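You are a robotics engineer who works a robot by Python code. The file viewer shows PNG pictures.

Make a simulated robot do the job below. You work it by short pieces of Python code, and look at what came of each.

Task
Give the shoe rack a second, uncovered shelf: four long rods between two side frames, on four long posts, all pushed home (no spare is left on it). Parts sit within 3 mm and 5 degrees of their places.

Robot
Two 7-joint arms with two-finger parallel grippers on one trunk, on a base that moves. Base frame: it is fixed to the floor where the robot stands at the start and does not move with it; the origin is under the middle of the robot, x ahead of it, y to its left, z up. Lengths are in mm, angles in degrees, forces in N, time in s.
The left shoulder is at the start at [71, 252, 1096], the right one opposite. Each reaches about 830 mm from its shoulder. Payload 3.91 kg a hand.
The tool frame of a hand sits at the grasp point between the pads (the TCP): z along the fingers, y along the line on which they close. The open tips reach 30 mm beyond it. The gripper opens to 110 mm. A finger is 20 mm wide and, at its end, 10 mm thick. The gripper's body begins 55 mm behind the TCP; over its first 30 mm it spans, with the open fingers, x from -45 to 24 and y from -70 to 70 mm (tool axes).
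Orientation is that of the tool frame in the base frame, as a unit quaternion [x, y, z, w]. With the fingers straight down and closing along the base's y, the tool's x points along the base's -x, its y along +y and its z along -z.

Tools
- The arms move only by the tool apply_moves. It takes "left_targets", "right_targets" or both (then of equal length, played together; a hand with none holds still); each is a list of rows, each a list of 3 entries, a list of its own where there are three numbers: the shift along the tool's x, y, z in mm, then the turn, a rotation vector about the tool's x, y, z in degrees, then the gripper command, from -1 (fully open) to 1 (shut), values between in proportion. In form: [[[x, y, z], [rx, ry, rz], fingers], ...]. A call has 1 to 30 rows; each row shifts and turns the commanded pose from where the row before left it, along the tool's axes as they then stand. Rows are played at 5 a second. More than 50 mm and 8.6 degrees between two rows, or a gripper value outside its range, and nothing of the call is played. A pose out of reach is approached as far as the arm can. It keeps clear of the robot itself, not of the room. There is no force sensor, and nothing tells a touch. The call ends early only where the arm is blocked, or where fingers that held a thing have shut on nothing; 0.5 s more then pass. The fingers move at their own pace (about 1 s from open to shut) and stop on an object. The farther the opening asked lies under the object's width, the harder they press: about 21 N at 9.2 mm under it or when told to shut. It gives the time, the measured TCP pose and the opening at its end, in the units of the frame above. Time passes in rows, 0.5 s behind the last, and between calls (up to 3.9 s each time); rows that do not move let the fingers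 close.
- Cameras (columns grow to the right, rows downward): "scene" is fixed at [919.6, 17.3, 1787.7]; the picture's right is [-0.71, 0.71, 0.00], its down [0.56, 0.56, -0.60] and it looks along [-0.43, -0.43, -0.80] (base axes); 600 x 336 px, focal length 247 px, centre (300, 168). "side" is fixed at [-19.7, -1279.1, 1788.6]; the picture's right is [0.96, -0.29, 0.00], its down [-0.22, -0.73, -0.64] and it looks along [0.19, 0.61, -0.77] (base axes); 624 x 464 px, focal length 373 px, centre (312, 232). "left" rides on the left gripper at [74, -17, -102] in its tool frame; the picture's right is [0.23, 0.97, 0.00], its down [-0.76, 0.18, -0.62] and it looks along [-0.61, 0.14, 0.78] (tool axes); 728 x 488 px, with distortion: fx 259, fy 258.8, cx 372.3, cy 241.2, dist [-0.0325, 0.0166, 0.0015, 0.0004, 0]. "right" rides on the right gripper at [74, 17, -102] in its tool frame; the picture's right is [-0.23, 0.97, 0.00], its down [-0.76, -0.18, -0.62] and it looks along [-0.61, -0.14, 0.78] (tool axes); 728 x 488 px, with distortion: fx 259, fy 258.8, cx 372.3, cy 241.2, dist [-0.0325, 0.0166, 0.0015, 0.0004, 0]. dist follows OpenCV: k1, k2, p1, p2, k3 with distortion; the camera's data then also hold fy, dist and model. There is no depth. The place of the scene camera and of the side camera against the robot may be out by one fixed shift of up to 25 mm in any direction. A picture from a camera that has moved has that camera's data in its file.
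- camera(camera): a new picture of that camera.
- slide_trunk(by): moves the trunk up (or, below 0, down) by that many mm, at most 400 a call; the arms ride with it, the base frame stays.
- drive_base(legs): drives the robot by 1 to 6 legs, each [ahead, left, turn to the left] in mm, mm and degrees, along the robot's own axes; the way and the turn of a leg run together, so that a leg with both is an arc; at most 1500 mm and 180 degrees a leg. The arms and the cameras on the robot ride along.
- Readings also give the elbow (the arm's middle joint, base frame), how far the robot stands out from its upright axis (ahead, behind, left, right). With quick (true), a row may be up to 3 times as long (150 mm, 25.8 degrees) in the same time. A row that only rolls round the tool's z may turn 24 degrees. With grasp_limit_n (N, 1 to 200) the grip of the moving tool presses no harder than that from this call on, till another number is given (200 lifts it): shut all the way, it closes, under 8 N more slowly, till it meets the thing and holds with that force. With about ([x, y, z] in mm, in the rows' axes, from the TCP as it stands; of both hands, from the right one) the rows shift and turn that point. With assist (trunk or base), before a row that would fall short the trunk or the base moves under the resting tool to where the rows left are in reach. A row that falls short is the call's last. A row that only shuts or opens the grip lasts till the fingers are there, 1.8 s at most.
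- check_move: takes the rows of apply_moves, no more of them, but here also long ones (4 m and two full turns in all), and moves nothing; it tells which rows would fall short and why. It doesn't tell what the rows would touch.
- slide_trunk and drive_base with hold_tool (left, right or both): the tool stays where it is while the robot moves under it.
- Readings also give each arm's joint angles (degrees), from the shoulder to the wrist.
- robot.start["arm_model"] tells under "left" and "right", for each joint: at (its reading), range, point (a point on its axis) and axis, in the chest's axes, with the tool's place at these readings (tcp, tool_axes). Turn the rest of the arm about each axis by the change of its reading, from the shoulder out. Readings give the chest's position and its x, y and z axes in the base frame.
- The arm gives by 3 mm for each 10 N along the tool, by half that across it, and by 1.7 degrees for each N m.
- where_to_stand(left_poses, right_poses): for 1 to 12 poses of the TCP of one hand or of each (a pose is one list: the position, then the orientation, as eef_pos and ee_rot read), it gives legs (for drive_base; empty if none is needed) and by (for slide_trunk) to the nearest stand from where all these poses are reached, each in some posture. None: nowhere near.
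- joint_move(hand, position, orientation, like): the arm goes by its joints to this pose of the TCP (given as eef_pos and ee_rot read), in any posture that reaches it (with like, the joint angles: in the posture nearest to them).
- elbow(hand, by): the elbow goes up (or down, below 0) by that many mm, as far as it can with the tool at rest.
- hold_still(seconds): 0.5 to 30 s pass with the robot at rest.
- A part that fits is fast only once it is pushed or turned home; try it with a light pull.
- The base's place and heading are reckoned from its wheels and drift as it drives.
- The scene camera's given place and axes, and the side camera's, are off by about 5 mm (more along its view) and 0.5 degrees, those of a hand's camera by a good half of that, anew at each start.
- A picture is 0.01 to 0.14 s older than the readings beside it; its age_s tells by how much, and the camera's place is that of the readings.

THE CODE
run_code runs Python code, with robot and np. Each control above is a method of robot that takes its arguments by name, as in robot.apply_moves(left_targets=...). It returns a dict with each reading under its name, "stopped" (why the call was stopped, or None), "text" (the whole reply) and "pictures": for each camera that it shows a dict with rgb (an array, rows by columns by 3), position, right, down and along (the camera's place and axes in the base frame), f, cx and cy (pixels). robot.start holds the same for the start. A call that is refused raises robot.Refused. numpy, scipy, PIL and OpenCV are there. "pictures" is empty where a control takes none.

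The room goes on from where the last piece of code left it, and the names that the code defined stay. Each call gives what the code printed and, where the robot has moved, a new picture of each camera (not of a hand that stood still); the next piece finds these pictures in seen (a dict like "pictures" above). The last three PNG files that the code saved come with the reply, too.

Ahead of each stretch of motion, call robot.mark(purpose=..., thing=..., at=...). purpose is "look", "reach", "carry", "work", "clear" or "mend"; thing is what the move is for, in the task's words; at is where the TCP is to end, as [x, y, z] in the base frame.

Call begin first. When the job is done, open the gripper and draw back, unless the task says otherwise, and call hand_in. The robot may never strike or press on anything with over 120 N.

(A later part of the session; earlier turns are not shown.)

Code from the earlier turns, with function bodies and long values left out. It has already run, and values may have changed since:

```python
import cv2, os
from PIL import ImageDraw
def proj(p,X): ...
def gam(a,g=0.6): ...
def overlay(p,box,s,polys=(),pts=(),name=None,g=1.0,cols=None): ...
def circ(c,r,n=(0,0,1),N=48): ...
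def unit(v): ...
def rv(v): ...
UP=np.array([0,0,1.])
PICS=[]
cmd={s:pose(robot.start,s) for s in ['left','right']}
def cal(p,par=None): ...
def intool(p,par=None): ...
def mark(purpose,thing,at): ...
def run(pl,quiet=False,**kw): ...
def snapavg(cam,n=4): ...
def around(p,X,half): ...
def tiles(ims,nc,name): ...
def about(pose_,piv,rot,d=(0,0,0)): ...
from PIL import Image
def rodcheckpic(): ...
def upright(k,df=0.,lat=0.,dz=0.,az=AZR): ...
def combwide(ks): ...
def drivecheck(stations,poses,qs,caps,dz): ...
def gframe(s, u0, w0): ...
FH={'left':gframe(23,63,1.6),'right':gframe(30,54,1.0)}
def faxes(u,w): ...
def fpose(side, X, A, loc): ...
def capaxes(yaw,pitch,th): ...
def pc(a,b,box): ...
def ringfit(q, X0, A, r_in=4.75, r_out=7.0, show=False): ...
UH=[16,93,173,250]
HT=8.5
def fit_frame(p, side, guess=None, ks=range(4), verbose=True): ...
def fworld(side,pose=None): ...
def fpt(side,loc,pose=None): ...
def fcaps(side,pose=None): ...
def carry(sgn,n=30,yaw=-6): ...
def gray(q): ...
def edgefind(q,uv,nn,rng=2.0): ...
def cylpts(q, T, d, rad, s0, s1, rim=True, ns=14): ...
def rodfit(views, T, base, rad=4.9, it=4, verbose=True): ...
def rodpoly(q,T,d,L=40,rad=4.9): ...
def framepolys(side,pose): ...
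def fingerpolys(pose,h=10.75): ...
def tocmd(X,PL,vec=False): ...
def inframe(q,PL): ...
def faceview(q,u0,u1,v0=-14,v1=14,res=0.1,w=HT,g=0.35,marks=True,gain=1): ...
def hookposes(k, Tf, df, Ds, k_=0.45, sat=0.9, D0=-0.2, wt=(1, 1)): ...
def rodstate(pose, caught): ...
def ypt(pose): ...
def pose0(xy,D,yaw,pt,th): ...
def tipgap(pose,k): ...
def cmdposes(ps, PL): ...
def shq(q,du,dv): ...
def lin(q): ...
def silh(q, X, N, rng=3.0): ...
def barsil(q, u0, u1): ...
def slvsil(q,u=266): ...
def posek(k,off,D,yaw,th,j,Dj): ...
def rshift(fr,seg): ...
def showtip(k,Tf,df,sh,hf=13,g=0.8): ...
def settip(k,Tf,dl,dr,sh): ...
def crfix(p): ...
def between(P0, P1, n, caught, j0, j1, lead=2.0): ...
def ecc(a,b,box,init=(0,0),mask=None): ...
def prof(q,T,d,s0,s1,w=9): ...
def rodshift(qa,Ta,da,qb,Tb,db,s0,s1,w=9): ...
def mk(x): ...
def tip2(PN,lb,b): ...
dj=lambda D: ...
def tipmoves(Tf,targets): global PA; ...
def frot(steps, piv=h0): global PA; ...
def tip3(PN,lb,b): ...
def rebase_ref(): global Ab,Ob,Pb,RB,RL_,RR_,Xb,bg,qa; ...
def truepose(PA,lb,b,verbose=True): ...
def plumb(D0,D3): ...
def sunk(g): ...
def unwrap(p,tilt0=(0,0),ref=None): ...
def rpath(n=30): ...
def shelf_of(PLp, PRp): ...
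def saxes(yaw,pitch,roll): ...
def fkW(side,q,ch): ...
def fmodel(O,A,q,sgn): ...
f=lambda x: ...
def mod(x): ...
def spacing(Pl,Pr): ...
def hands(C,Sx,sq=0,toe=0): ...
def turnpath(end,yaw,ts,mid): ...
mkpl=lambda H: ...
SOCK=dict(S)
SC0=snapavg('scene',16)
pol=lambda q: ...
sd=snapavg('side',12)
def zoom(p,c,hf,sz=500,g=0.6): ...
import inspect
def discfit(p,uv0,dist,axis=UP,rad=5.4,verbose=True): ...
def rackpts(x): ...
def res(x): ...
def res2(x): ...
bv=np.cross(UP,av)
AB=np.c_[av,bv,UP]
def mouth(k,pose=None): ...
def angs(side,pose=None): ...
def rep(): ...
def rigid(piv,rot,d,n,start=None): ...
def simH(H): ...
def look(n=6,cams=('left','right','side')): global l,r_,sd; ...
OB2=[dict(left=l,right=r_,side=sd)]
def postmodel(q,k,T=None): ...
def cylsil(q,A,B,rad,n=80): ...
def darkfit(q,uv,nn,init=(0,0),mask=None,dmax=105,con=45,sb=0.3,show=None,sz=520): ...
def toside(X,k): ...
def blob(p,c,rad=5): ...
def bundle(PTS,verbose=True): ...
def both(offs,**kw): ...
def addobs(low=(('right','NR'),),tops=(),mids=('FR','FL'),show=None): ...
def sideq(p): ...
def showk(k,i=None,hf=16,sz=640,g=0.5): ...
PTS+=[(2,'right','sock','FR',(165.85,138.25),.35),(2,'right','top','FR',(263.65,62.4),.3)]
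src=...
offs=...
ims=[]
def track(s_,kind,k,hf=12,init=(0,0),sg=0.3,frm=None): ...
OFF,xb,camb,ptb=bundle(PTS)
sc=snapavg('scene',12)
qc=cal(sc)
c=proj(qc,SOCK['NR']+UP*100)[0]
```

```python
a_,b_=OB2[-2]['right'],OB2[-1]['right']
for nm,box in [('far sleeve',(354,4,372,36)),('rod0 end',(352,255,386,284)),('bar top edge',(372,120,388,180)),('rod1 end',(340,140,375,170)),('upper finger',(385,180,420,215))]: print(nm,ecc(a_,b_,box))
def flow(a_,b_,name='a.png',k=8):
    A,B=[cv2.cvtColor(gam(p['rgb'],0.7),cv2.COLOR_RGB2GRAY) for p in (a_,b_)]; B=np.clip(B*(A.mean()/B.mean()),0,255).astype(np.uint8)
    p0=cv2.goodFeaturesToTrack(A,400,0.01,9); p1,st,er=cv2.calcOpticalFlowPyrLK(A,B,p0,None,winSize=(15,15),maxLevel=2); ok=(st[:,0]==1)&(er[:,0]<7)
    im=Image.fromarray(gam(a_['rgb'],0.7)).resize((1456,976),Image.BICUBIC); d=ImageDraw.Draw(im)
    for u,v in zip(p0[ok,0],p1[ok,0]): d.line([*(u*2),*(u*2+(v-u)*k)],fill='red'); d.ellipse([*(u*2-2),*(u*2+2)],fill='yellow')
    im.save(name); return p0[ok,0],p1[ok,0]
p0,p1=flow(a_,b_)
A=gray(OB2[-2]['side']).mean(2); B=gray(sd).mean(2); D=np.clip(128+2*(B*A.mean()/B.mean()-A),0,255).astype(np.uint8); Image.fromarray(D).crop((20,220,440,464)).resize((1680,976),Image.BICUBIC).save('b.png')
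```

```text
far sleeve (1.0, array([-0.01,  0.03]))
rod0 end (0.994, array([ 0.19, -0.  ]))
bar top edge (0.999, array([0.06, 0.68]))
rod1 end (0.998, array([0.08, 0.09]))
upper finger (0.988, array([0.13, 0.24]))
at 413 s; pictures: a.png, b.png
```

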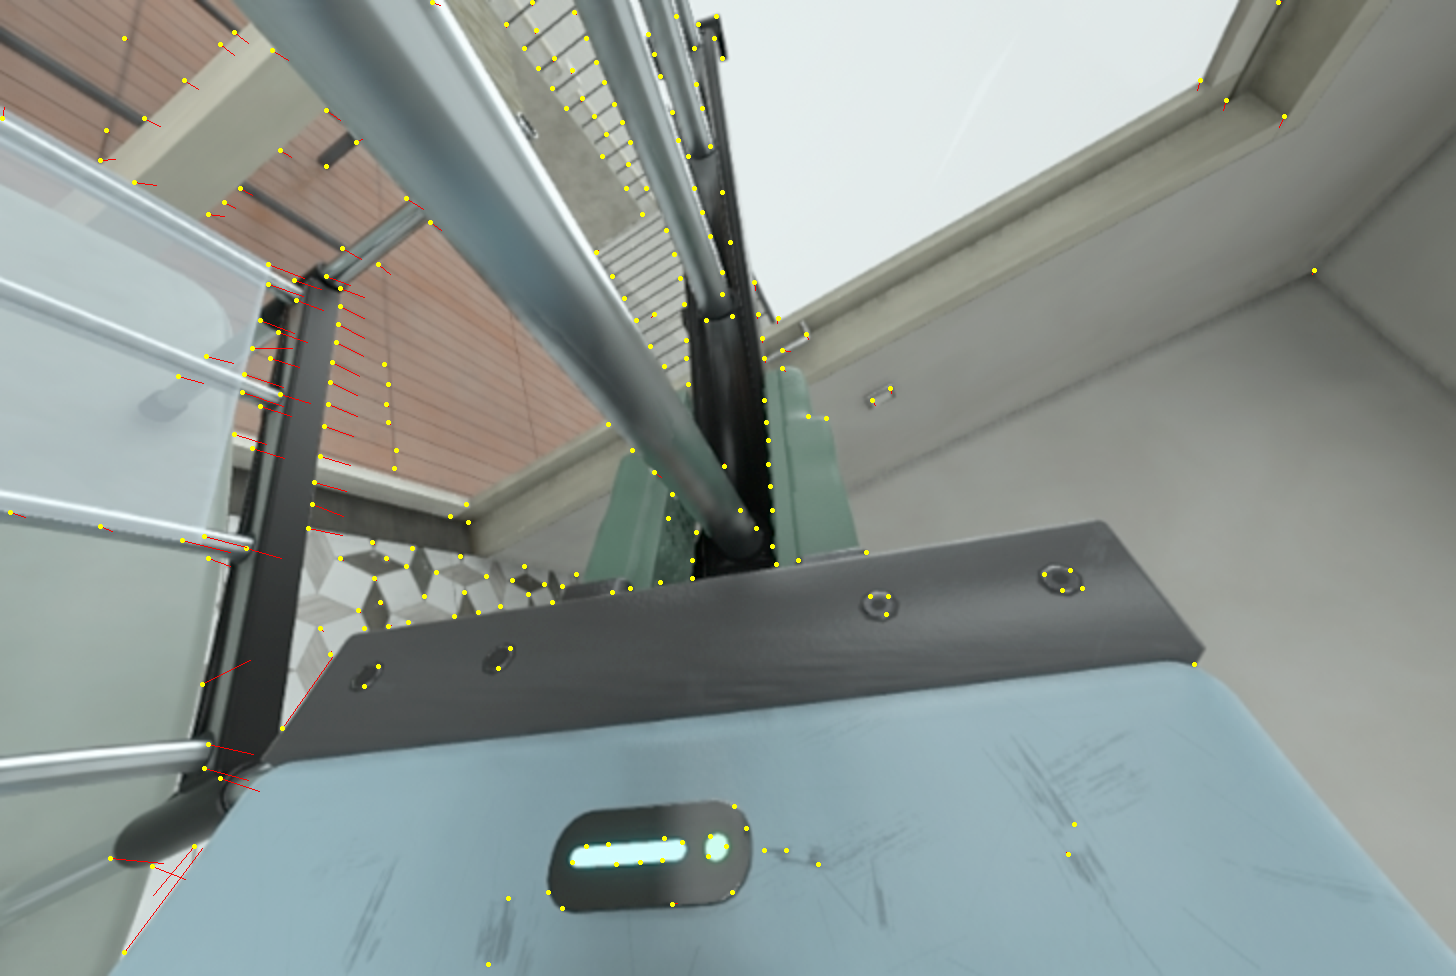

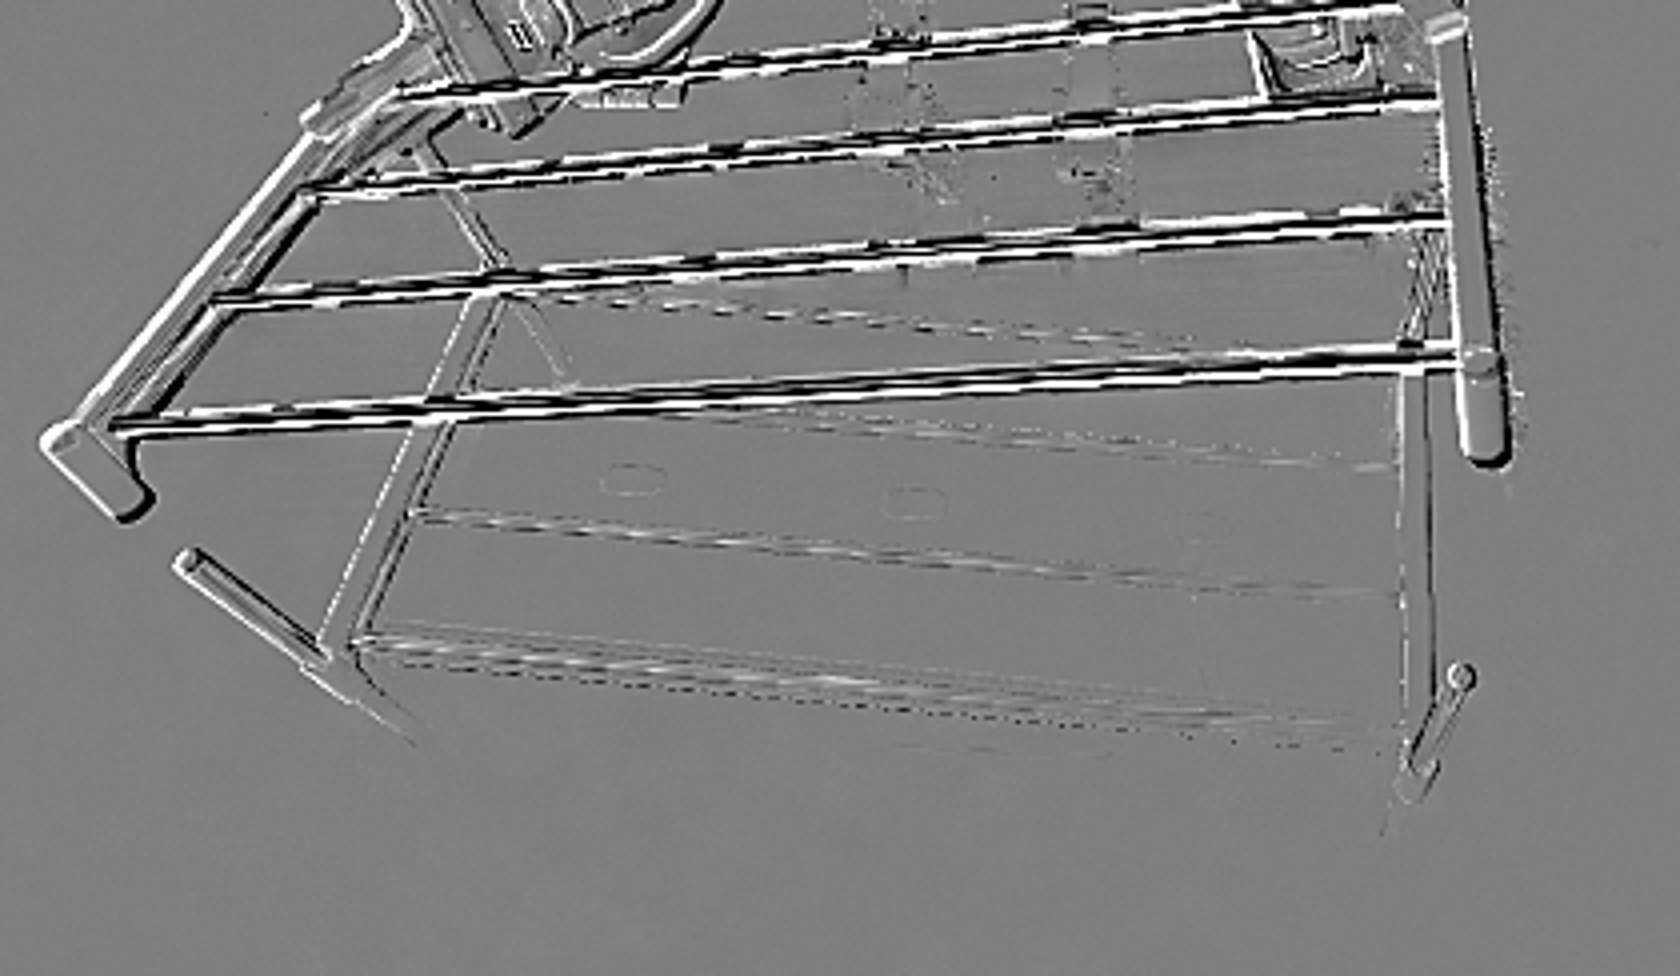

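```python
ims=[]
for sd_,p in (('right',OB2[2]['right']),('left',OB2[0]['left'])):
    q=intool(p); d=xb[[i for i in range(len(xb))]]; O,A=FH[sd_]
    dl={'right':([0.41,0.01,-0.57],[0.12,0.16,-0.01]),'left':([0.19,-0.05,0.12],[-0.02,-0.04,-0.05])}[sd_]; O=O+A@dl[0]; A=A@rv(dl[1])
    f=lambda x:O+np.array(x,float)@A.T
    polys=[rodpoly(q,f([u,0,HT]),-A[:,2],200) for u in UH]+[f([[-8,v,0],[258,v,0]]) for v in (-10.7,10.7)]+[np.array([[10,y,-55],[10,y,30],[-10,y,30]]) for y in (-10.7,10.7)]
    ims.append(overlay(q,around(q,f([30,0,HT]),56),7,polys,g=0.45,cols=[(255,0,0)]*4+[(0,255,0)]*2+[(255,255,0)]*2))
    ims.append(overlay(q,around(q,f([130,0,HT]),70),5.6,polys,g=0.45,cols=[(255,0,0)]*4+[(0,255,0)]*2+[(255,255,0)]*2))
tiles(ims,2,'a.png')
```

```text
at 413 s; pictures: a.png
```

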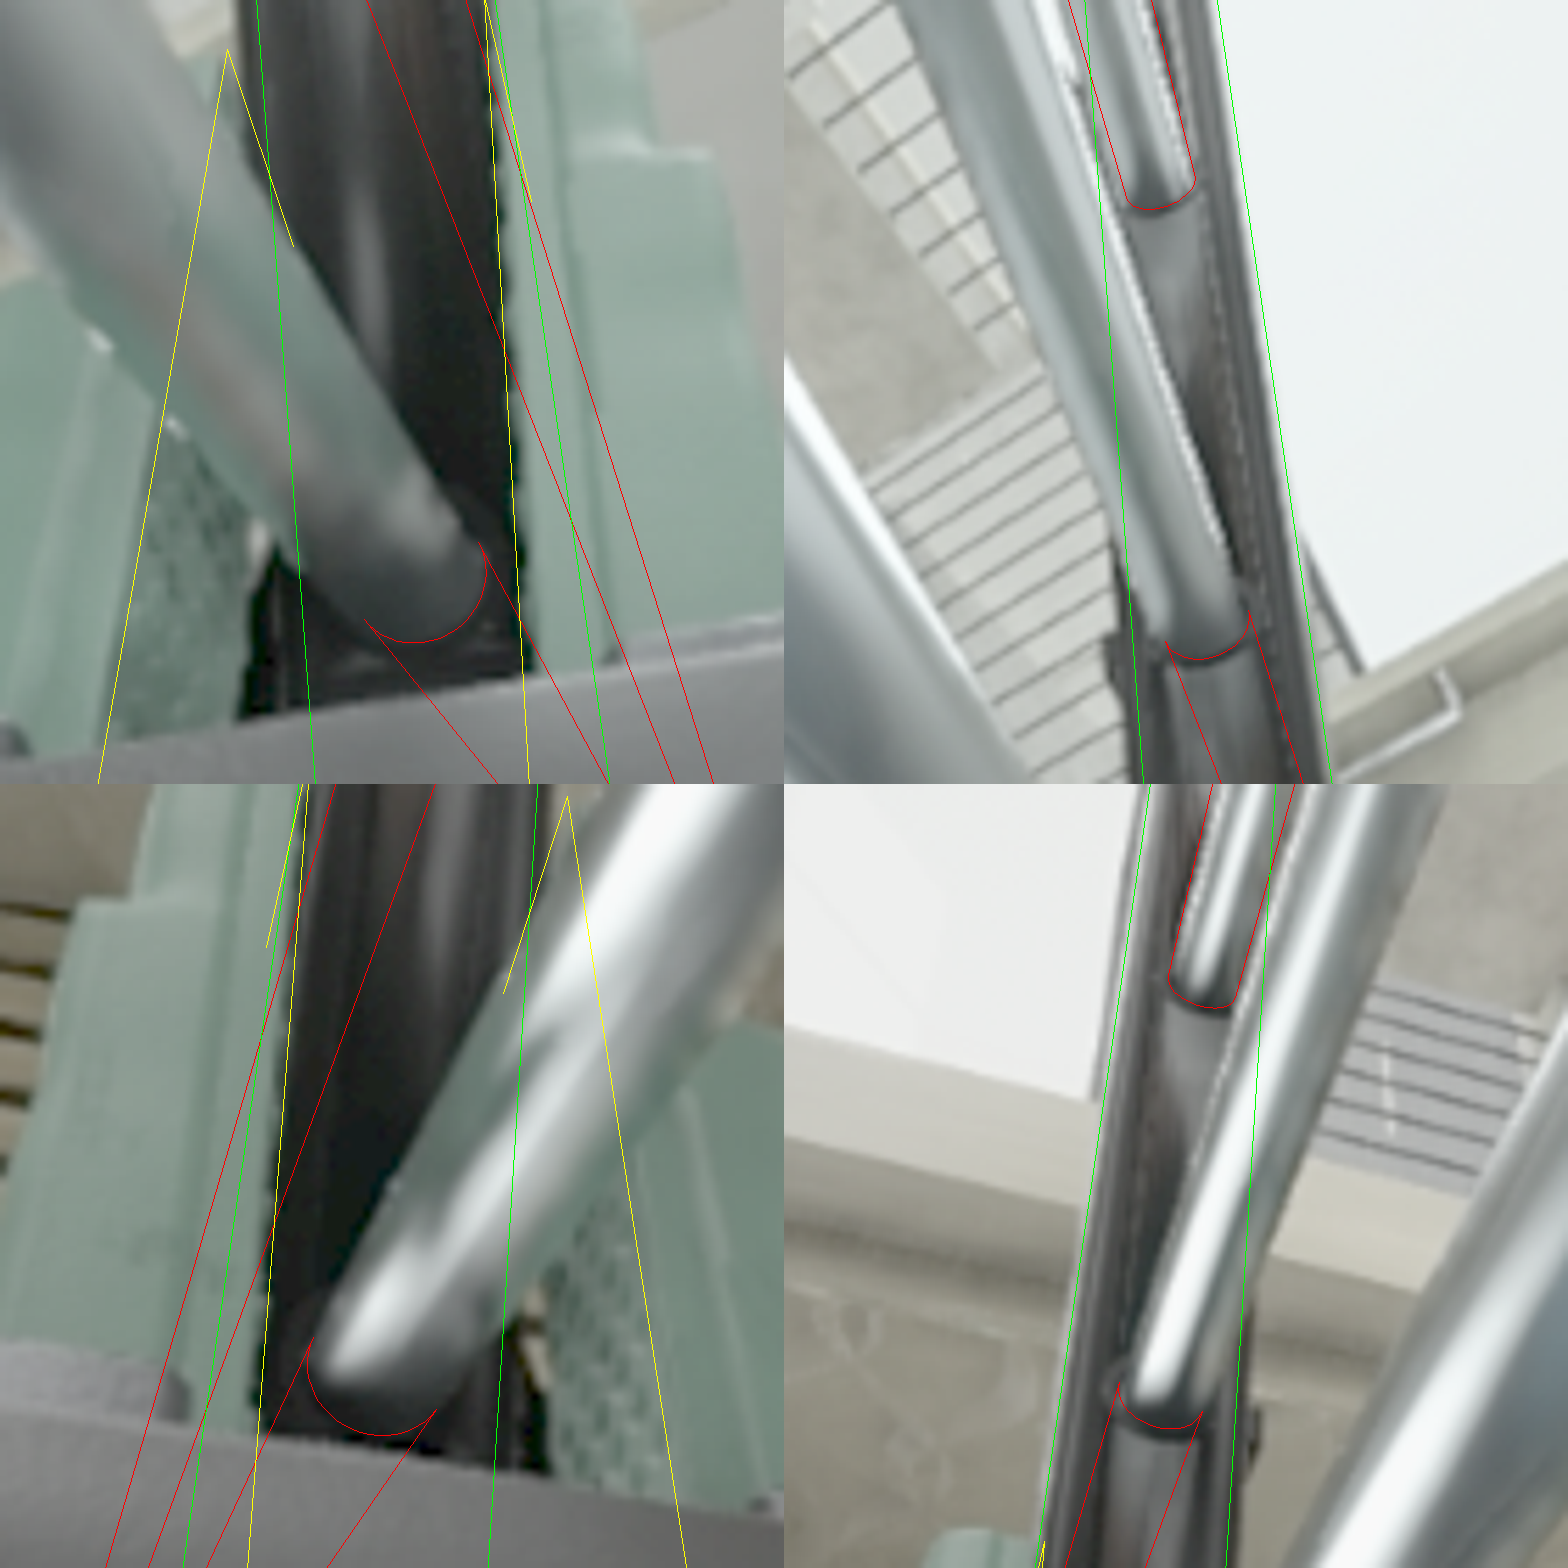

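```python
PTS=[p for p in PTS if not (p[0]==3 and p[1]!='side')]
offs=[[0,0,1.5],[0,0,2.6],[0,0,3.1],[0,0,3.4]]
mark('mend','second shelf onto the near right post',cmd['right'][0]+AB@offs[-1]); both(offs); rep(); o=look(10)
def sway(j=2):
    print('sway',[(nm,ecc(OB2[j]['side'],sd,box)[1].round(2).tolist()) for nm,box in [('FR socket',(92,378,114,398)),('FR top',(58,352,80,370)),('FL top',(378,382,392,396)),('FL socket',(364,406,382,424))]])
sway()
ims=[]; addobs(tops=(('left','NL'),),show=ims); track('right','sock','FR',frm=2)
OFF,xb,camb,ptb=bundle(PTS)
for i in (2,3,4): print(i,AB.T@(ptb(xb,'mouth','NR',i)-ptb(xb,'top','NR',0)))
tiles([zoom(OB2[j]['side'],(132,268),22,540) for j in (2,3,4)],3,'a.png')
```

```text
t 414.5 stopped: None | base [134.11 -77.73] -93.1 chest [ 132.47 -148.27 1033.7 ] trunk [-281.0, 233.0]
  left room [ 459.79 -743.54 1228.28] off cmd [ 1.52  0.13 -0.62] [-0.0, -0.1, 0.0] gap 21.5 q [ 95  15  -4 109 -14 -67  98] elbow [ 451. -475.  887.]
  right room [-123.16 -712.93 1108.29] off cmd [-1.57 -0.4   0.28] [0.07, -0.16, 0.13] gap 21.4 q [ 84  -1 -20 110 136  79 -48] elbow [-125. -422.  827.]
  NR mouth - post top (ahead, left, up) [1.36 1.76 0.36]
  FR mouth - post top (ahead, left, up) [-4.38  3.03 55.38]
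  NL mouth - post top (ahead, left, up) [-27.4  -14.88 124.12]
  FL mouth - post top (ahead, left, up) [-32.76 -14.11 177.32]
  yaw,pitch,roll right [ 0.1  11.91 12.15] left [-0.01 11.51 11.11] spacing [624.1, 623.2] cmd [621.2, 620.8]
pic left 389
pic right 390
pic side 391
sway [('FR socket', [0.18, 0.02]), ('FR top', [0.47, 0.03]), ('FL top', [0.57, 0.16]), ('FL socket', [0.28, 0.02])]
shift [-0.12 -0.13  0.03] n 62 med 0.08 sd [0.05 0.04 0.03]
shift [0.16 0.13 0.02] n 70 med 0.12 sd [0.03 0.06 0.03]
shift [-4.35 -0.38  0.16] n 46 med 0.09 sd [0.08 0.05 0.04]
disc px [662.45 346.9 ] r 5.7 bias 0.01 rms 0.46
track right sock FR 0.962 [3.31 1.67]
cost 54.7 obs 86 worst [1.4 1.5 1.6 2.2]
{'rack': array([ 181.62, -716.59,   -5.27,  625.38, 1064.73,  146.62,    0.15,    0.08]), 'U': array([265.76]), 'fhleft': array([ 0.1 , -0.05,  0.14, -0.03, -0.04, -0.05]), 'fhright': array([ 0.43,  0.01, -0.56,  0.12,  0.16, -0.  ]), 'armleft': array([-0.88, -0.16, -0.26,  0.01, -0.03,  0.05]), 'armright': array([ 0.89,  0.12, -0.02,  0.06,  0.05, -0.  ])}
  NR mouth - top [0.83 1.44 0.3 ] +- [0.39 0.69 0.57]
  FR mouth - top [-4.45  1.13 54.74] +- [0.29 0.4  0.41]
  NL mouth - top [-26.05 -13.47 123.54] +- [0.48 0.77 0.72]
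  FL mouth - top [-31.46 -13.42 176.09] +- [0.46 0.45 0.62]
2 [-1.49 -1.83  1.73]
3 [-0.68  0.62 -0.61]
4 [0.83 1.44 0.3 ]
at 415 s; pictures: scene, left, side, a.png
```

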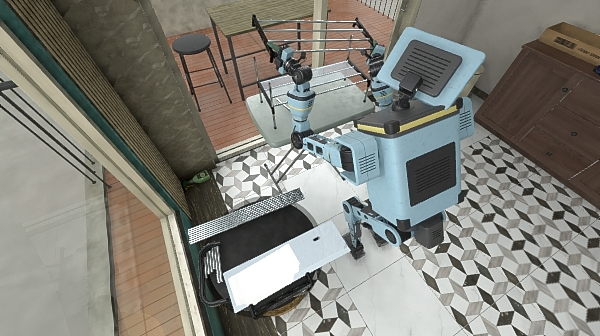

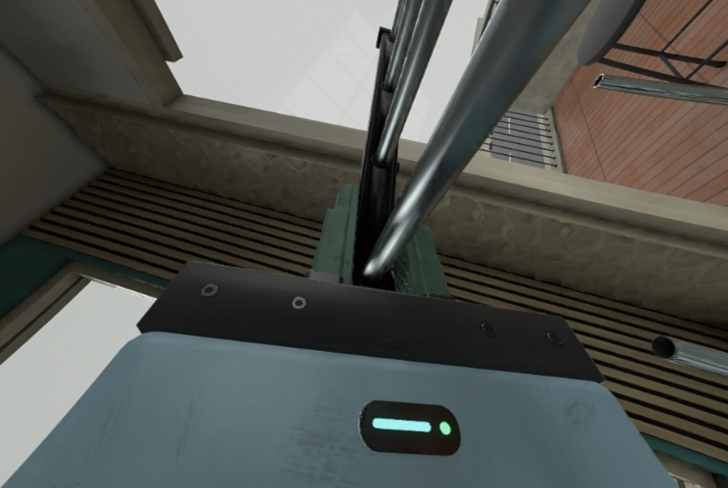

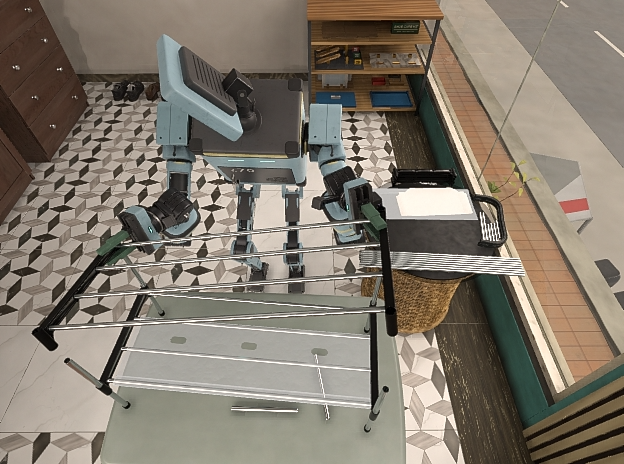

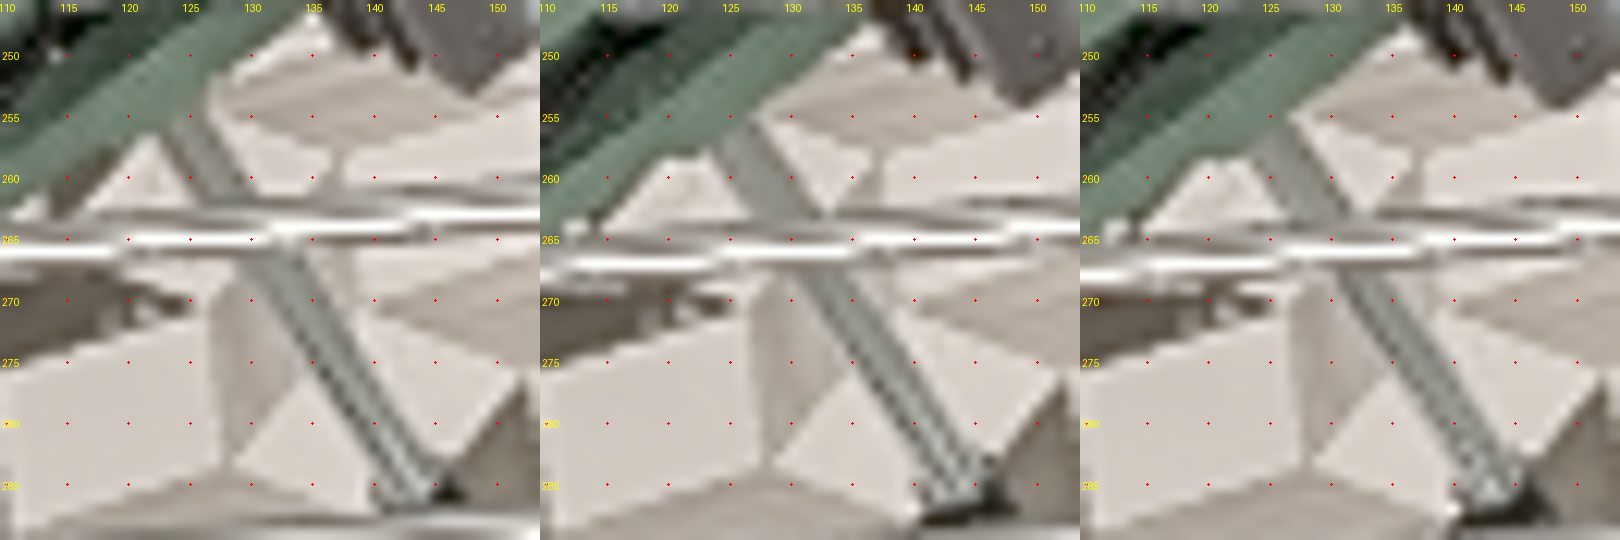

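```python
def shaft(p,k,segs,w=12):
    q=sideq(p); T=ptb(xb,'top',k,0); out=[]
    for s0,s1 in segs:
        t,I,n=prof(q,T,UP,s0,s1,w); g_=np.gradient(I,t); e=[]
        for sg in (-1,1):
            m=(sg*t>3.0)&(sg*t<11); G_=np.clip(sg*g_,0,None)*m; wv=np.clip(G_-0.5*G_.max(),0,None); e.append((wv*t).sum()/(wv.sum()+1e-9))
        out.append(np.round(e,1).tolist())
    return out,np.round(AB.T@n,2)
for j in (2,3,4): print(j,shaft(OB2[j]['side'],'NR',[(22,34),(80,100),(105,125)]))
print('feet',ecc(OB2[2]['side'],sd,(120,399,134,412)),ecc(OB2[2]['side'],sd,(361,424,374,436)))
offs=[[0,0,0.5],[0,0,0.8],[0.1,0.8,0.8],[0.2,1.6,0.8],[0.2,2.3,0.8],[0.2,3.0,0.8]]
mark('mend','second shelf onto the near right post',cmd['right'][0]+AB@offs[-1]); both(offs); rep(); o=look(10); sway()
ims=[]; addobs(low=(),show=ims)
OFF,xb,camb,ptb=bundle(PTS,False)
for j in (2,4,5): print(j,shaft(OB2[j]['side'],'NR',[(22,34),(80,100),(105,125)]))
tiles([zoom(OB2[j]['side'],(132,268),22,540) for j in (2,4,5)],3,'a.png')
```

```text
2 ([[-4.7, 6.2], [-3.7, 6.5], [-4.1, 5.7]], array([-0.72,  0.7 ,  0.  ]))
3 ([[-4.0, 7.6], [-3.3, 6.7], [-3.5, 7.0]], array([-0.72,  0.7 ,  0.  ]))
4 ([[-4.8, 6.9], [-3.6, 5.6], [-3.8, 6.2]], array([-0.72,  0.7 ,  0.  ]))
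feet (1.0, array([-0.02, -0.  ])) (0.998, array([ 0.01, -0.01]))
t 415.8 stopped: None | base [134.11 -77.73] -93.1 chest [ 132.56 -148.24 1033.7 ] trunk [-281.0, 233.0]
  left room [ 462.69 -744.75 1228.87] off cmd [ 1.46 -0.6  -0.83] [0.02, -0.14, 0.01] gap 21.5 q [ 95  15  -4 109 -14 -67  98] elbow [ 448. -476.  888.]
  right room [-121.64 -712.53 1108.74] off cmd [-3.02  0.48 -0.06] [0.05, -0.16, 0.14] gap 21.4 q [ 84  -1 -21 110 136  79 -48] elbow [-118. -424.  827.]
  NR mouth - post top (ahead, left, up) [0.84 3.23 0.81]
  FR mouth - post top (ahead, left, up) [-4.92  4.57 55.91]
  NL mouth - post top (ahead, left, up) [-26.49 -11.86 124.74]
  FL mouth - post top (ahead, left, up) [-31.83 -11.08 177.8 ]
  yaw,pitch,roll right [ 0.11 11.93 12.16] left [-0.01 11.49 11.15] spacing [625.6, 624.6] cmd [621.2, 620.8]
pic left 392
pic right 393
pic side 394
sway [('FR socket', [0.08, 0.01]), ('FR top', [0.2, 0.06]), ('FL top', [0.22, 0.04]), ('FL socket', [0.15, 0.03])]
shift [-0.27 -0.02  0.04] n 62 med 0.07 sd [0.04 0.04 0.03]
shift [-0.61 -0.15 -0.05] n 70 med 0.1 sd [0.03 0.06 0.03]
  NR mouth - top [0.66 3.13 1.3 ] +- [0.51 0.8  0.65]
  FR mouth - top [-4.7   2.63 56.14] +- [0.37 0.56 0.66]
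  NL mouth - top [-25.67 -10.78 124.15] +- [0.63 0.81 0.8 ]
  FL mouth - top [-31.08 -11.43 176.67] +- [0.56 0.46 0.8 ]
2 ([[-4.7, 6.2], [-3.7, 6.5], [-4.1, 5.7]], array([-0.72,  0.7 ,  0.  ]))
4 ([[-4.8, 6.9], [-3.6, 5.6], [-3.8, 6.2]], array([-0.72,  0.7 ,  0.  ]))
5 ([[-4.0, 7.4], [-3.4, 6.4], [-3.7, 6.4]], array([-0.72,  0.7 ,  0.  ]))
at 416 s; pictures: scene, side, a.png
```

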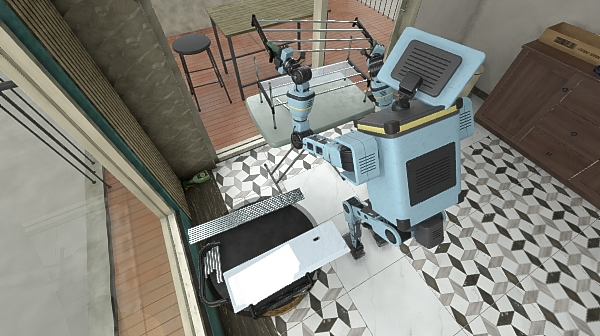

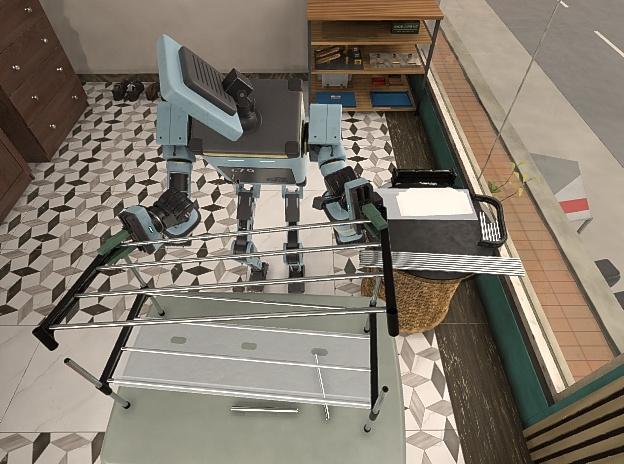

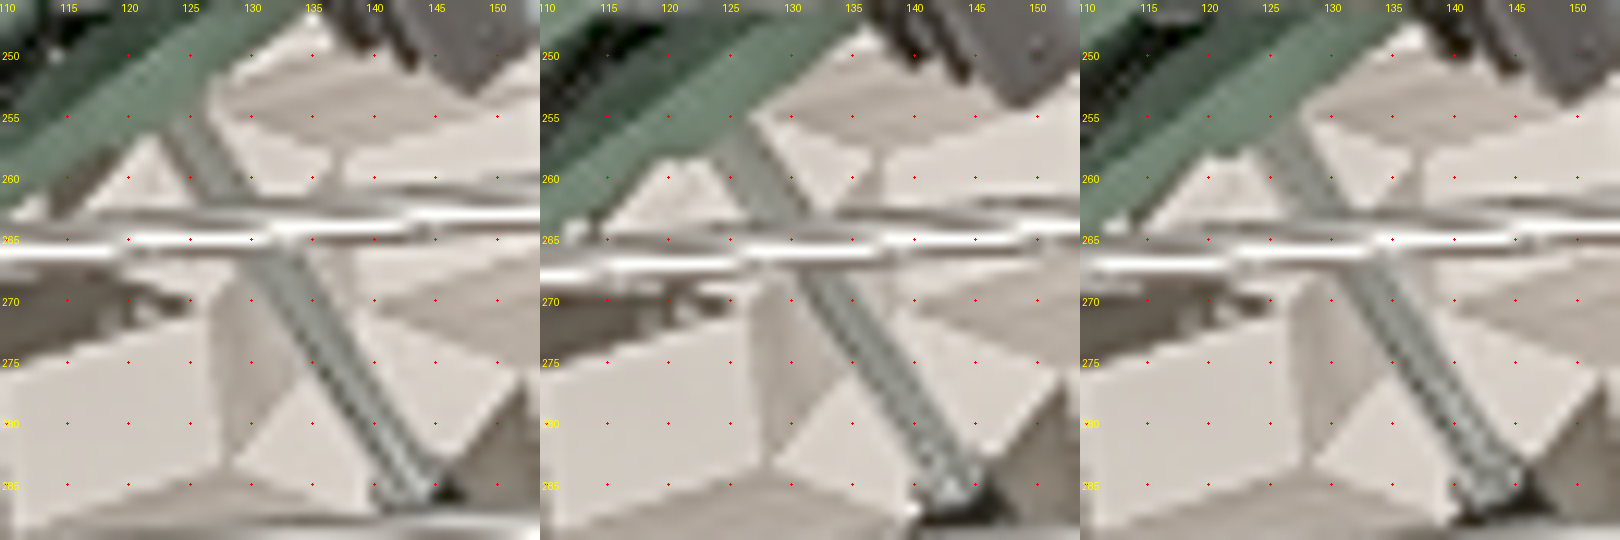

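```python
offs=[[0.7,-0.1,-0.1],[1.4,-0.4,-0.2],[1.9,-0.9,-0.3],[2.1,-1.3,-0.5],[2.1,-1.3,-0.9],[2.0,-1.3,-1.4],[1.8,-1.4,-2.0],[1.5,-1.6,-2.6],[1.1,-1.9,-3.2]]
mark('work','second shelf onto the near right post',cmd['right'][0]+AB@offs[-1]); both(offs); rep(); o=look(10); sway()
ims=[]; addobs(low=(),show=ims)
OFF,xb,camb,ptb=bundle(PTS,False)
for j in (2,5,6): print(j,shaft(OB2[j]['side'],'NR',[(22,34),(80,100),(105,125)]))
tiles([zoom(OB2[j]['side'],(132,268),22,540) for j in (2,5,6)],3,'a.png')
```

```text
t 417.9 stopped: None | base [134.11 -77.73] -93.1 chest [ 132.47 -148.27 1033.7 ] trunk [-281.0, 233.0]
  left room [ 461.32 -745.99 1225.93] off cmd [ 2.09 -0.93 -0.57] [0.0, -0.15, -0.0] gap 21.5 q [ 94  15  -4 109 -14 -67  98] elbow [ 449. -478.  885.]
  right room [-122.79 -713.81 1106.59] off cmd [-2.17  0.11  0.98] [0.05, -0.17, 0.16] gap 21.4 q [ 84  -1 -21 110 136  78 -47] elbow [-119. -421.  826.]
  NR mouth - post top (ahead, left, up) [ 2.23  2.2  -1.35]
  FR mouth - post top (ahead, left, up) [-3.53  3.63 53.75]
  NL mouth - post top (ahead, left, up) [-25.1  -13.09 121.79]
  FL mouth - post top (ahead, left, up) [-30.46 -12.4  174.95]
  yaw,pitch,roll right [ 0.13 11.93 12.16] left [-0.03 11.51 11.16] spacing [625.2, 624.1] cmd [621.2, 620.8]
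pic left 395
pic right 396
pic side 397
sway [('FR socket', [0.02, 0.0]), ('FR top', [0.11, -0.02]), ('FL top', [0.09, 0.02]), ('FL socket', [0.08, 0.02])]
shift [ 0.44 -0.14  0.07] n 63 med 0.06 sd [0.05 0.04 0.04]
shift [ 0.57 -0.38  0.01] n 69 med 0.1 sd [0.03 0.06 0.03]
  NR mouth - top [ 1.68  2.57 -1.06] +- [0.5  0.8  0.65]
  FR mouth - top [-3.64  2.26 53.53] +- [0.37 0.56 0.66]
  NL mouth - top [-23.99 -11.9  121.91] +- [0.63 0.81 0.8 ]
  FL mouth - top [-29.43 -12.13 174.59] +- [0.55 0.46 0.8 ]
2 ([[-4.7, 6.2], [-3.7, 6.5], [-4.1, 5.8]], array([-0.72,  0.7 ,  0.  ]))
5 ([[-4.0, 7.4], [-3.5, 6.4], [-3.7, 6.4]], array([-0.72,  0.7 ,  0.  ]))
6 ([[-4.4, 6.7], [-3.8, 6.2], [-4.2, 5.9]], array([-0.72,  0.7 ,  0.  ]))
at 418 s; pictures: scene, side, a.png
```

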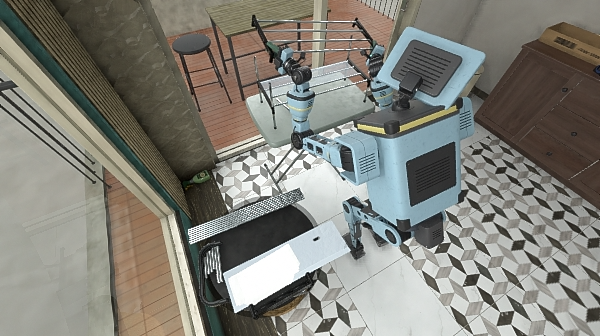

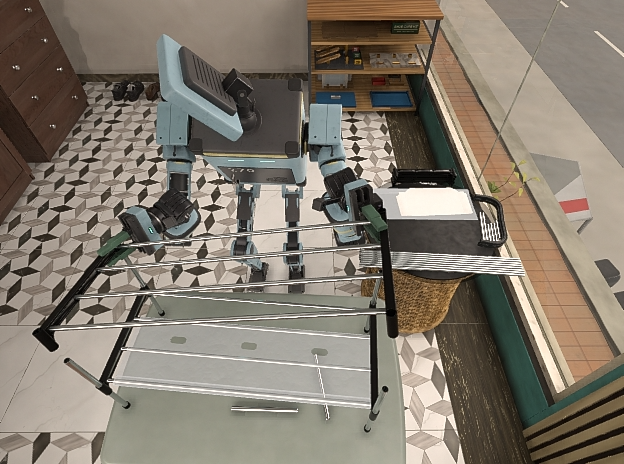

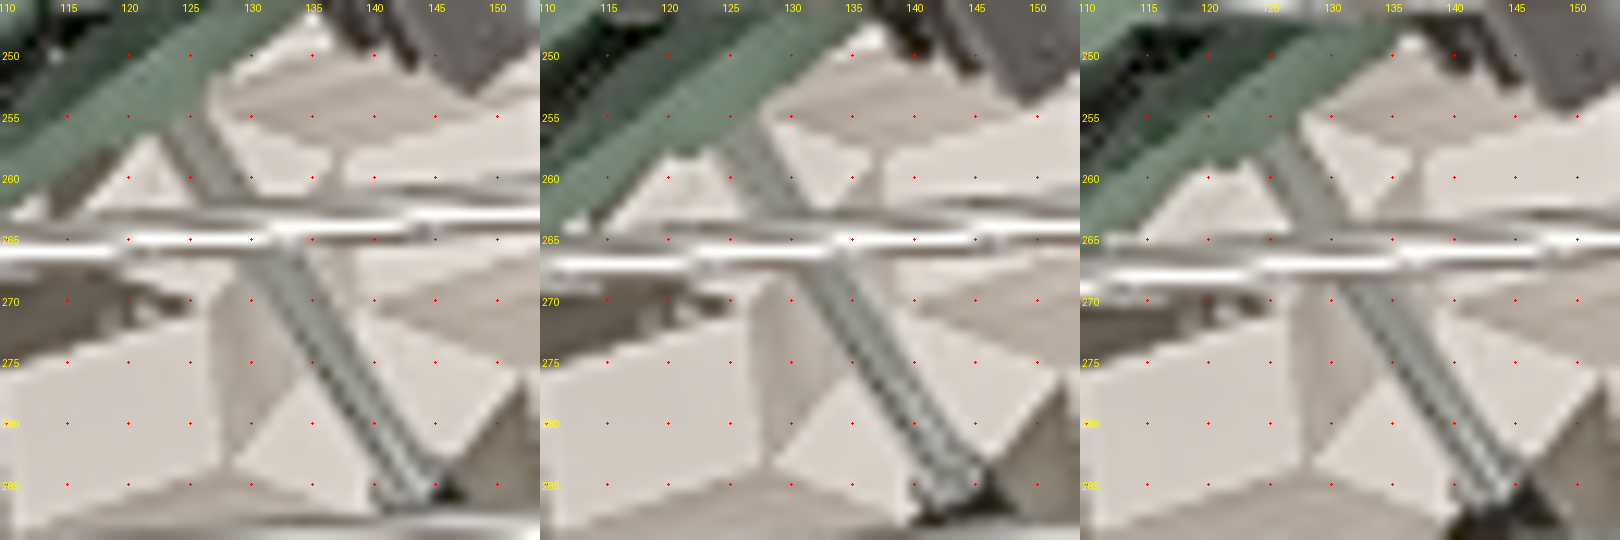

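```python
piv=mouth('NR'); n=12; H=[]
for i in range(1,n+1):
    t=i/n; s_=(lambda t:t*t*(3-2*t))(max(0,(i-1)/(n-1))); dz=-0.9*min(1,i/2)-1.1*s_; d=AB@[-1.7*min(1,2*t),-1.2*min(1,2*t),dz]
    H.append({k:about(about(cmd[k],piv,bv*10.0*s_),piv,UP*(-0.75*s_),d) for k in cmd})
mark('work','second shelf onto the far right post',H[-1]['right'][0]); run(mkpl(H)); rep(); o=look(10); sway()
ims=[]; addobs(show=ims); tiles(ims,3,'b.png')
OFF,xb,camb,ptb=bundle(PTS,False)
print(shaft(sd,'NR',[(22,34),(80,100),(105,125)]))
def handq(s_,i=None):
    i=len(OB2)-1 if i is None else i; q=dict(camb(xb,s_,i)); q.update(id=OB2[i][s_]['id'],rgb=OB2[i][s_]['rgb']); return q
q=handq('right'); T=ptb(xb,'top','FR',0); B_=ptb(xb,'sock','FR',0); i=len(OB2)-1; A_,C_=ptb(xb,'mouth','FR',i),ptb(xb,'cap','FR',i)
tiles(showk('FR')+[overlay(q,around(q,B_,14),640/28,[circ(B_,8.4),circ(B_,6.4)],g=0.55),overlay(q,around(q,T-UP*25,45),640/90,[rodpoly(q,T,UP,140,6.4),rodpoly(q,A_,unit(A_-C_),50,8.4)],g=0.6)],2,'a.png'); print(proj(q,B_))
```

```text
t 420.6 stopped: None | base [134.11 -77.73] -93.1 chest [ 131.89 -149.24 1031.8 ] trunk [-281.0, 233.0]
  left room [ 457.11 -779.94 1220.86] off cmd [ 2.68 -0.74 -1.09] [-0.16, -0.08, 0.31] gap 21.5 q [100  14  -6 100 -11 -72  94] elbow [ 443. -491.  916.]
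  right room [-124.59 -718.86 1098.89] off cmd [-1.88  0.4  -0.07] [-0.17, -0.13, 0.32] gap 21.4 q [ 88  -2 -19 107 140  87 -54] elbow [-114. -431.  842.]
  NR mouth - post top (ahead, left, up) [ 0.25  1.14 -4.48]
  FR mouth - post top (ahead, left, up) [ 0.06 -0.05  5.56]
  NL mouth - post top (ahead, left, up) [  3.   -13.93 122.14]
  FL mouth - post top (ahead, left, up) [  2.87 -15.15 129.9 ]
  yaw,pitch,roll right [-0.44  2.16 12.15] left [-0.44  1.67 11.11] spacing [625.5, 625.0] cmd [621.2, 620.8]
pic left 398
pic right 399
pic side 400
sway [('FR socket', [0.09, -0.02]), ('FR top', [-2.82, -2.25]), ('FL top', [0.25, 0.08]), ('FL socket', [0.14, 0.02])]
shift [-0.38 -0.14 -0.04] n 59 med 0.07 sd [0.06 0.04 0.04]
shift [-0.43 -0.36  0.03] n 69 med 0.11 sd [0.03 0.07 0.03]
shift [-1.61  1.06  0.15] n 63 med 0.07 sd [0.07 0.04 0.04]
  NR mouth - top [-0.21  1.08 -4.26] +- [0.37 0.71 0.65]
  FR mouth - top [-0.06 -2.24  6.02] +- [0.27 0.45 0.5 ]
  NL mouth - top [  3.38 -13.1  121.71] +- [0.55 0.81 0.79]
  FL mouth - top [  3.11 -15.78 129.27] +- [0.49 0.41 0.82]
([[-4.1, 7.6], [-5.6, 5.9], [-4.0, 6.5]], array([-0.72,  0.7 ,  0.  ]))
[[199.08 102.98]]
at 421 s; pictures: scene, right, left, side, b.png, a.png
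```

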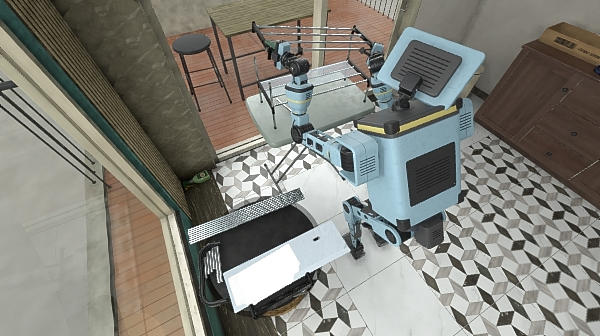

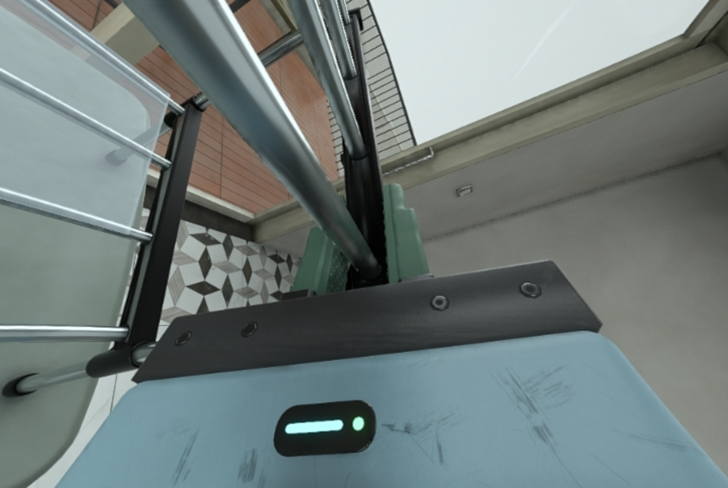

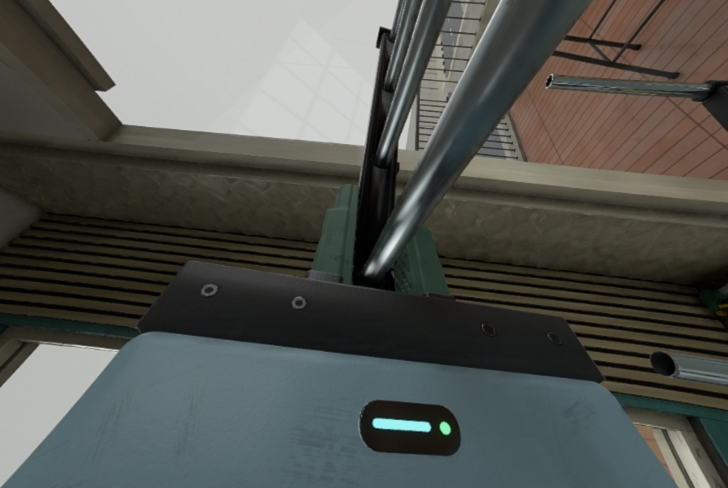

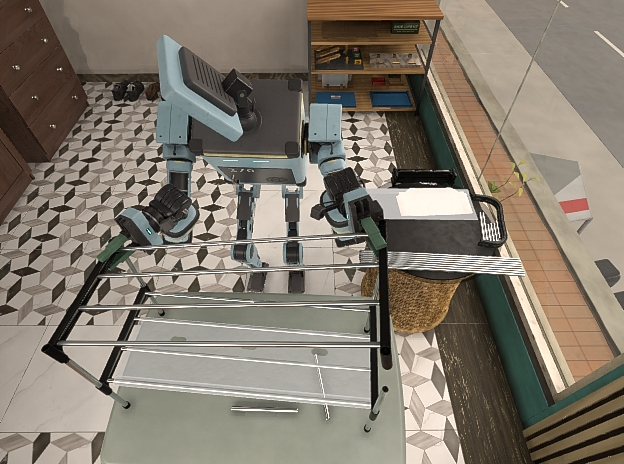

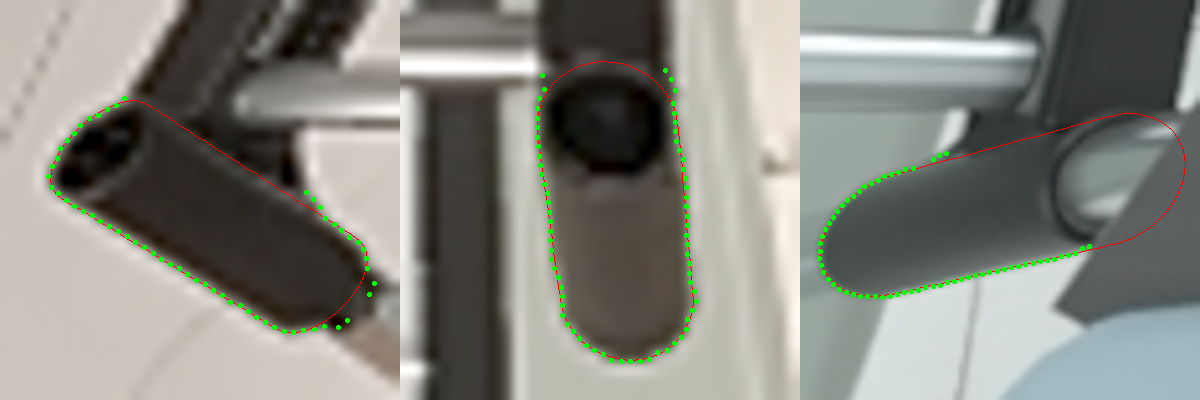

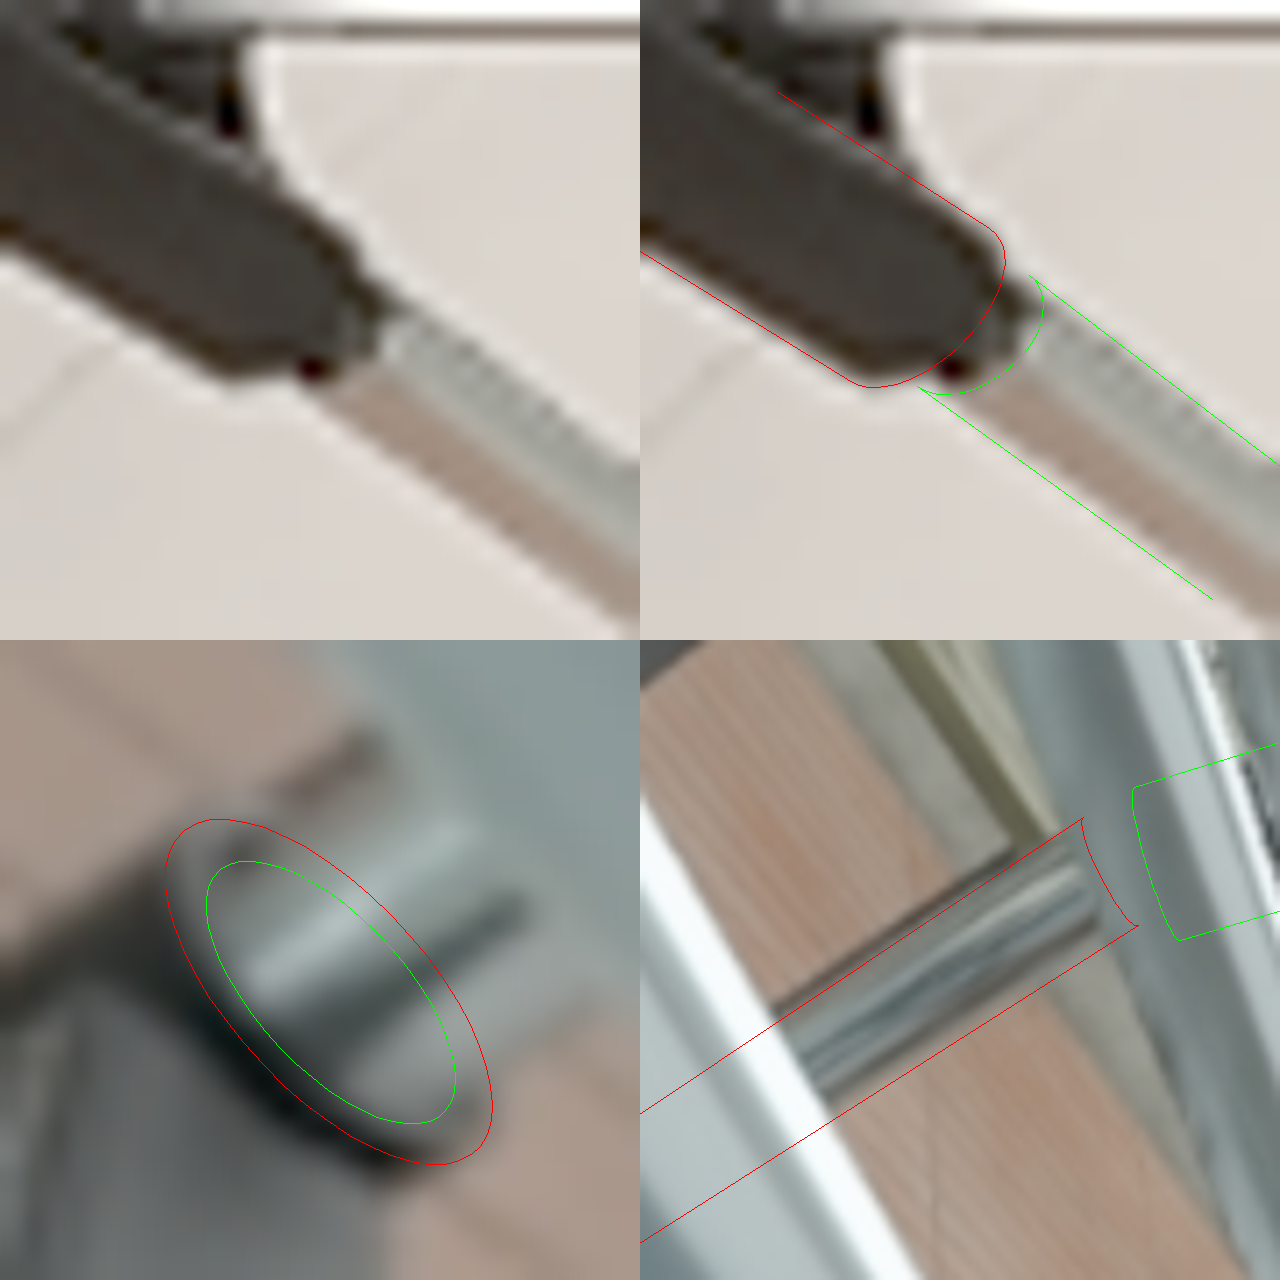

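```python
def plotprof(items,name='a.png',Wd=1200,Hh=300):
    im=Image.new('RGB',(Wd,Hh*len(items)),'white'); d=ImageDraw.Draw(im)
    for j,curves in enumerate(items):
        for x in range(-12,13): d.line([Wd/2+x*48,j*Hh,Wd/2+x*48,(j+1)*Hh],fill=(200,200,200) if x else 'black'); d.text((Wd/2+x*48+2,j*Hh+2),str(x),fill='black')
        lo=min(I.min() for t,I in curves); hi=max(I.max() for t,I in curves)
        for (t,I),c in zip(curves,['red','green','blue','orange','purple']): d.line([(Wd/2+a*48,(j+1)*Hh-10-(b-lo)/(hi-lo)*(Hh-30)) for a,b in zip(t,I)],fill=c,width=2)
    im.save(name)
def cprof(q,T,d,s0,s1,w=12,ch=(1,0,-1)):
    n=unit(np.cross(T-q['position'],d)); t=np.arange(-w,w,0.05); S_=np.linspace(s0,s1,20); X=T-S_[:,None,None]*d+t[None,:,None]*n; uv=proj(q,X.reshape(-1,3)).astype(np.float32)
    return t,cv2.remap((gray(q)@np.array(ch,np.float32)),uv[:,0].reshape(20,-1),uv[:,1].reshape(20,-1),cv2.INTER_CUBIC).mean(0)
q=handq('right'); qs=sideq(sd); print(AB.T@unit(np.cross(T-q['position'],UP)),AB.T@unit(np.cross(T-qs['position'],UP)),AB.T@unit(T-qs['position']))
g3=(1/3,1/3,1/3); ax=unit(C_-A_)
plotprof([[cprof(q,T,UP,30,42,ch=g3),cprof(q,T,UP,42,54,ch=g3),cprof(q,T,UP,10,20,ch=g3)],[cprof(q,T,UP,30,42),cprof(q,T,UP,42,54)],[cprof(sideq(OB2[j]['side']),T,UP,15,45,ch=g3) for j in (2,6,7)],[cprof(qs,A_,ax,-14,-6,ch=g3)]])
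```

```text
[-0.37 -0.93  0.  ] [-0.91  0.42  0.  ] [-0.25 -0.56 -0.79]
at 421 s; pictures: a.png
```

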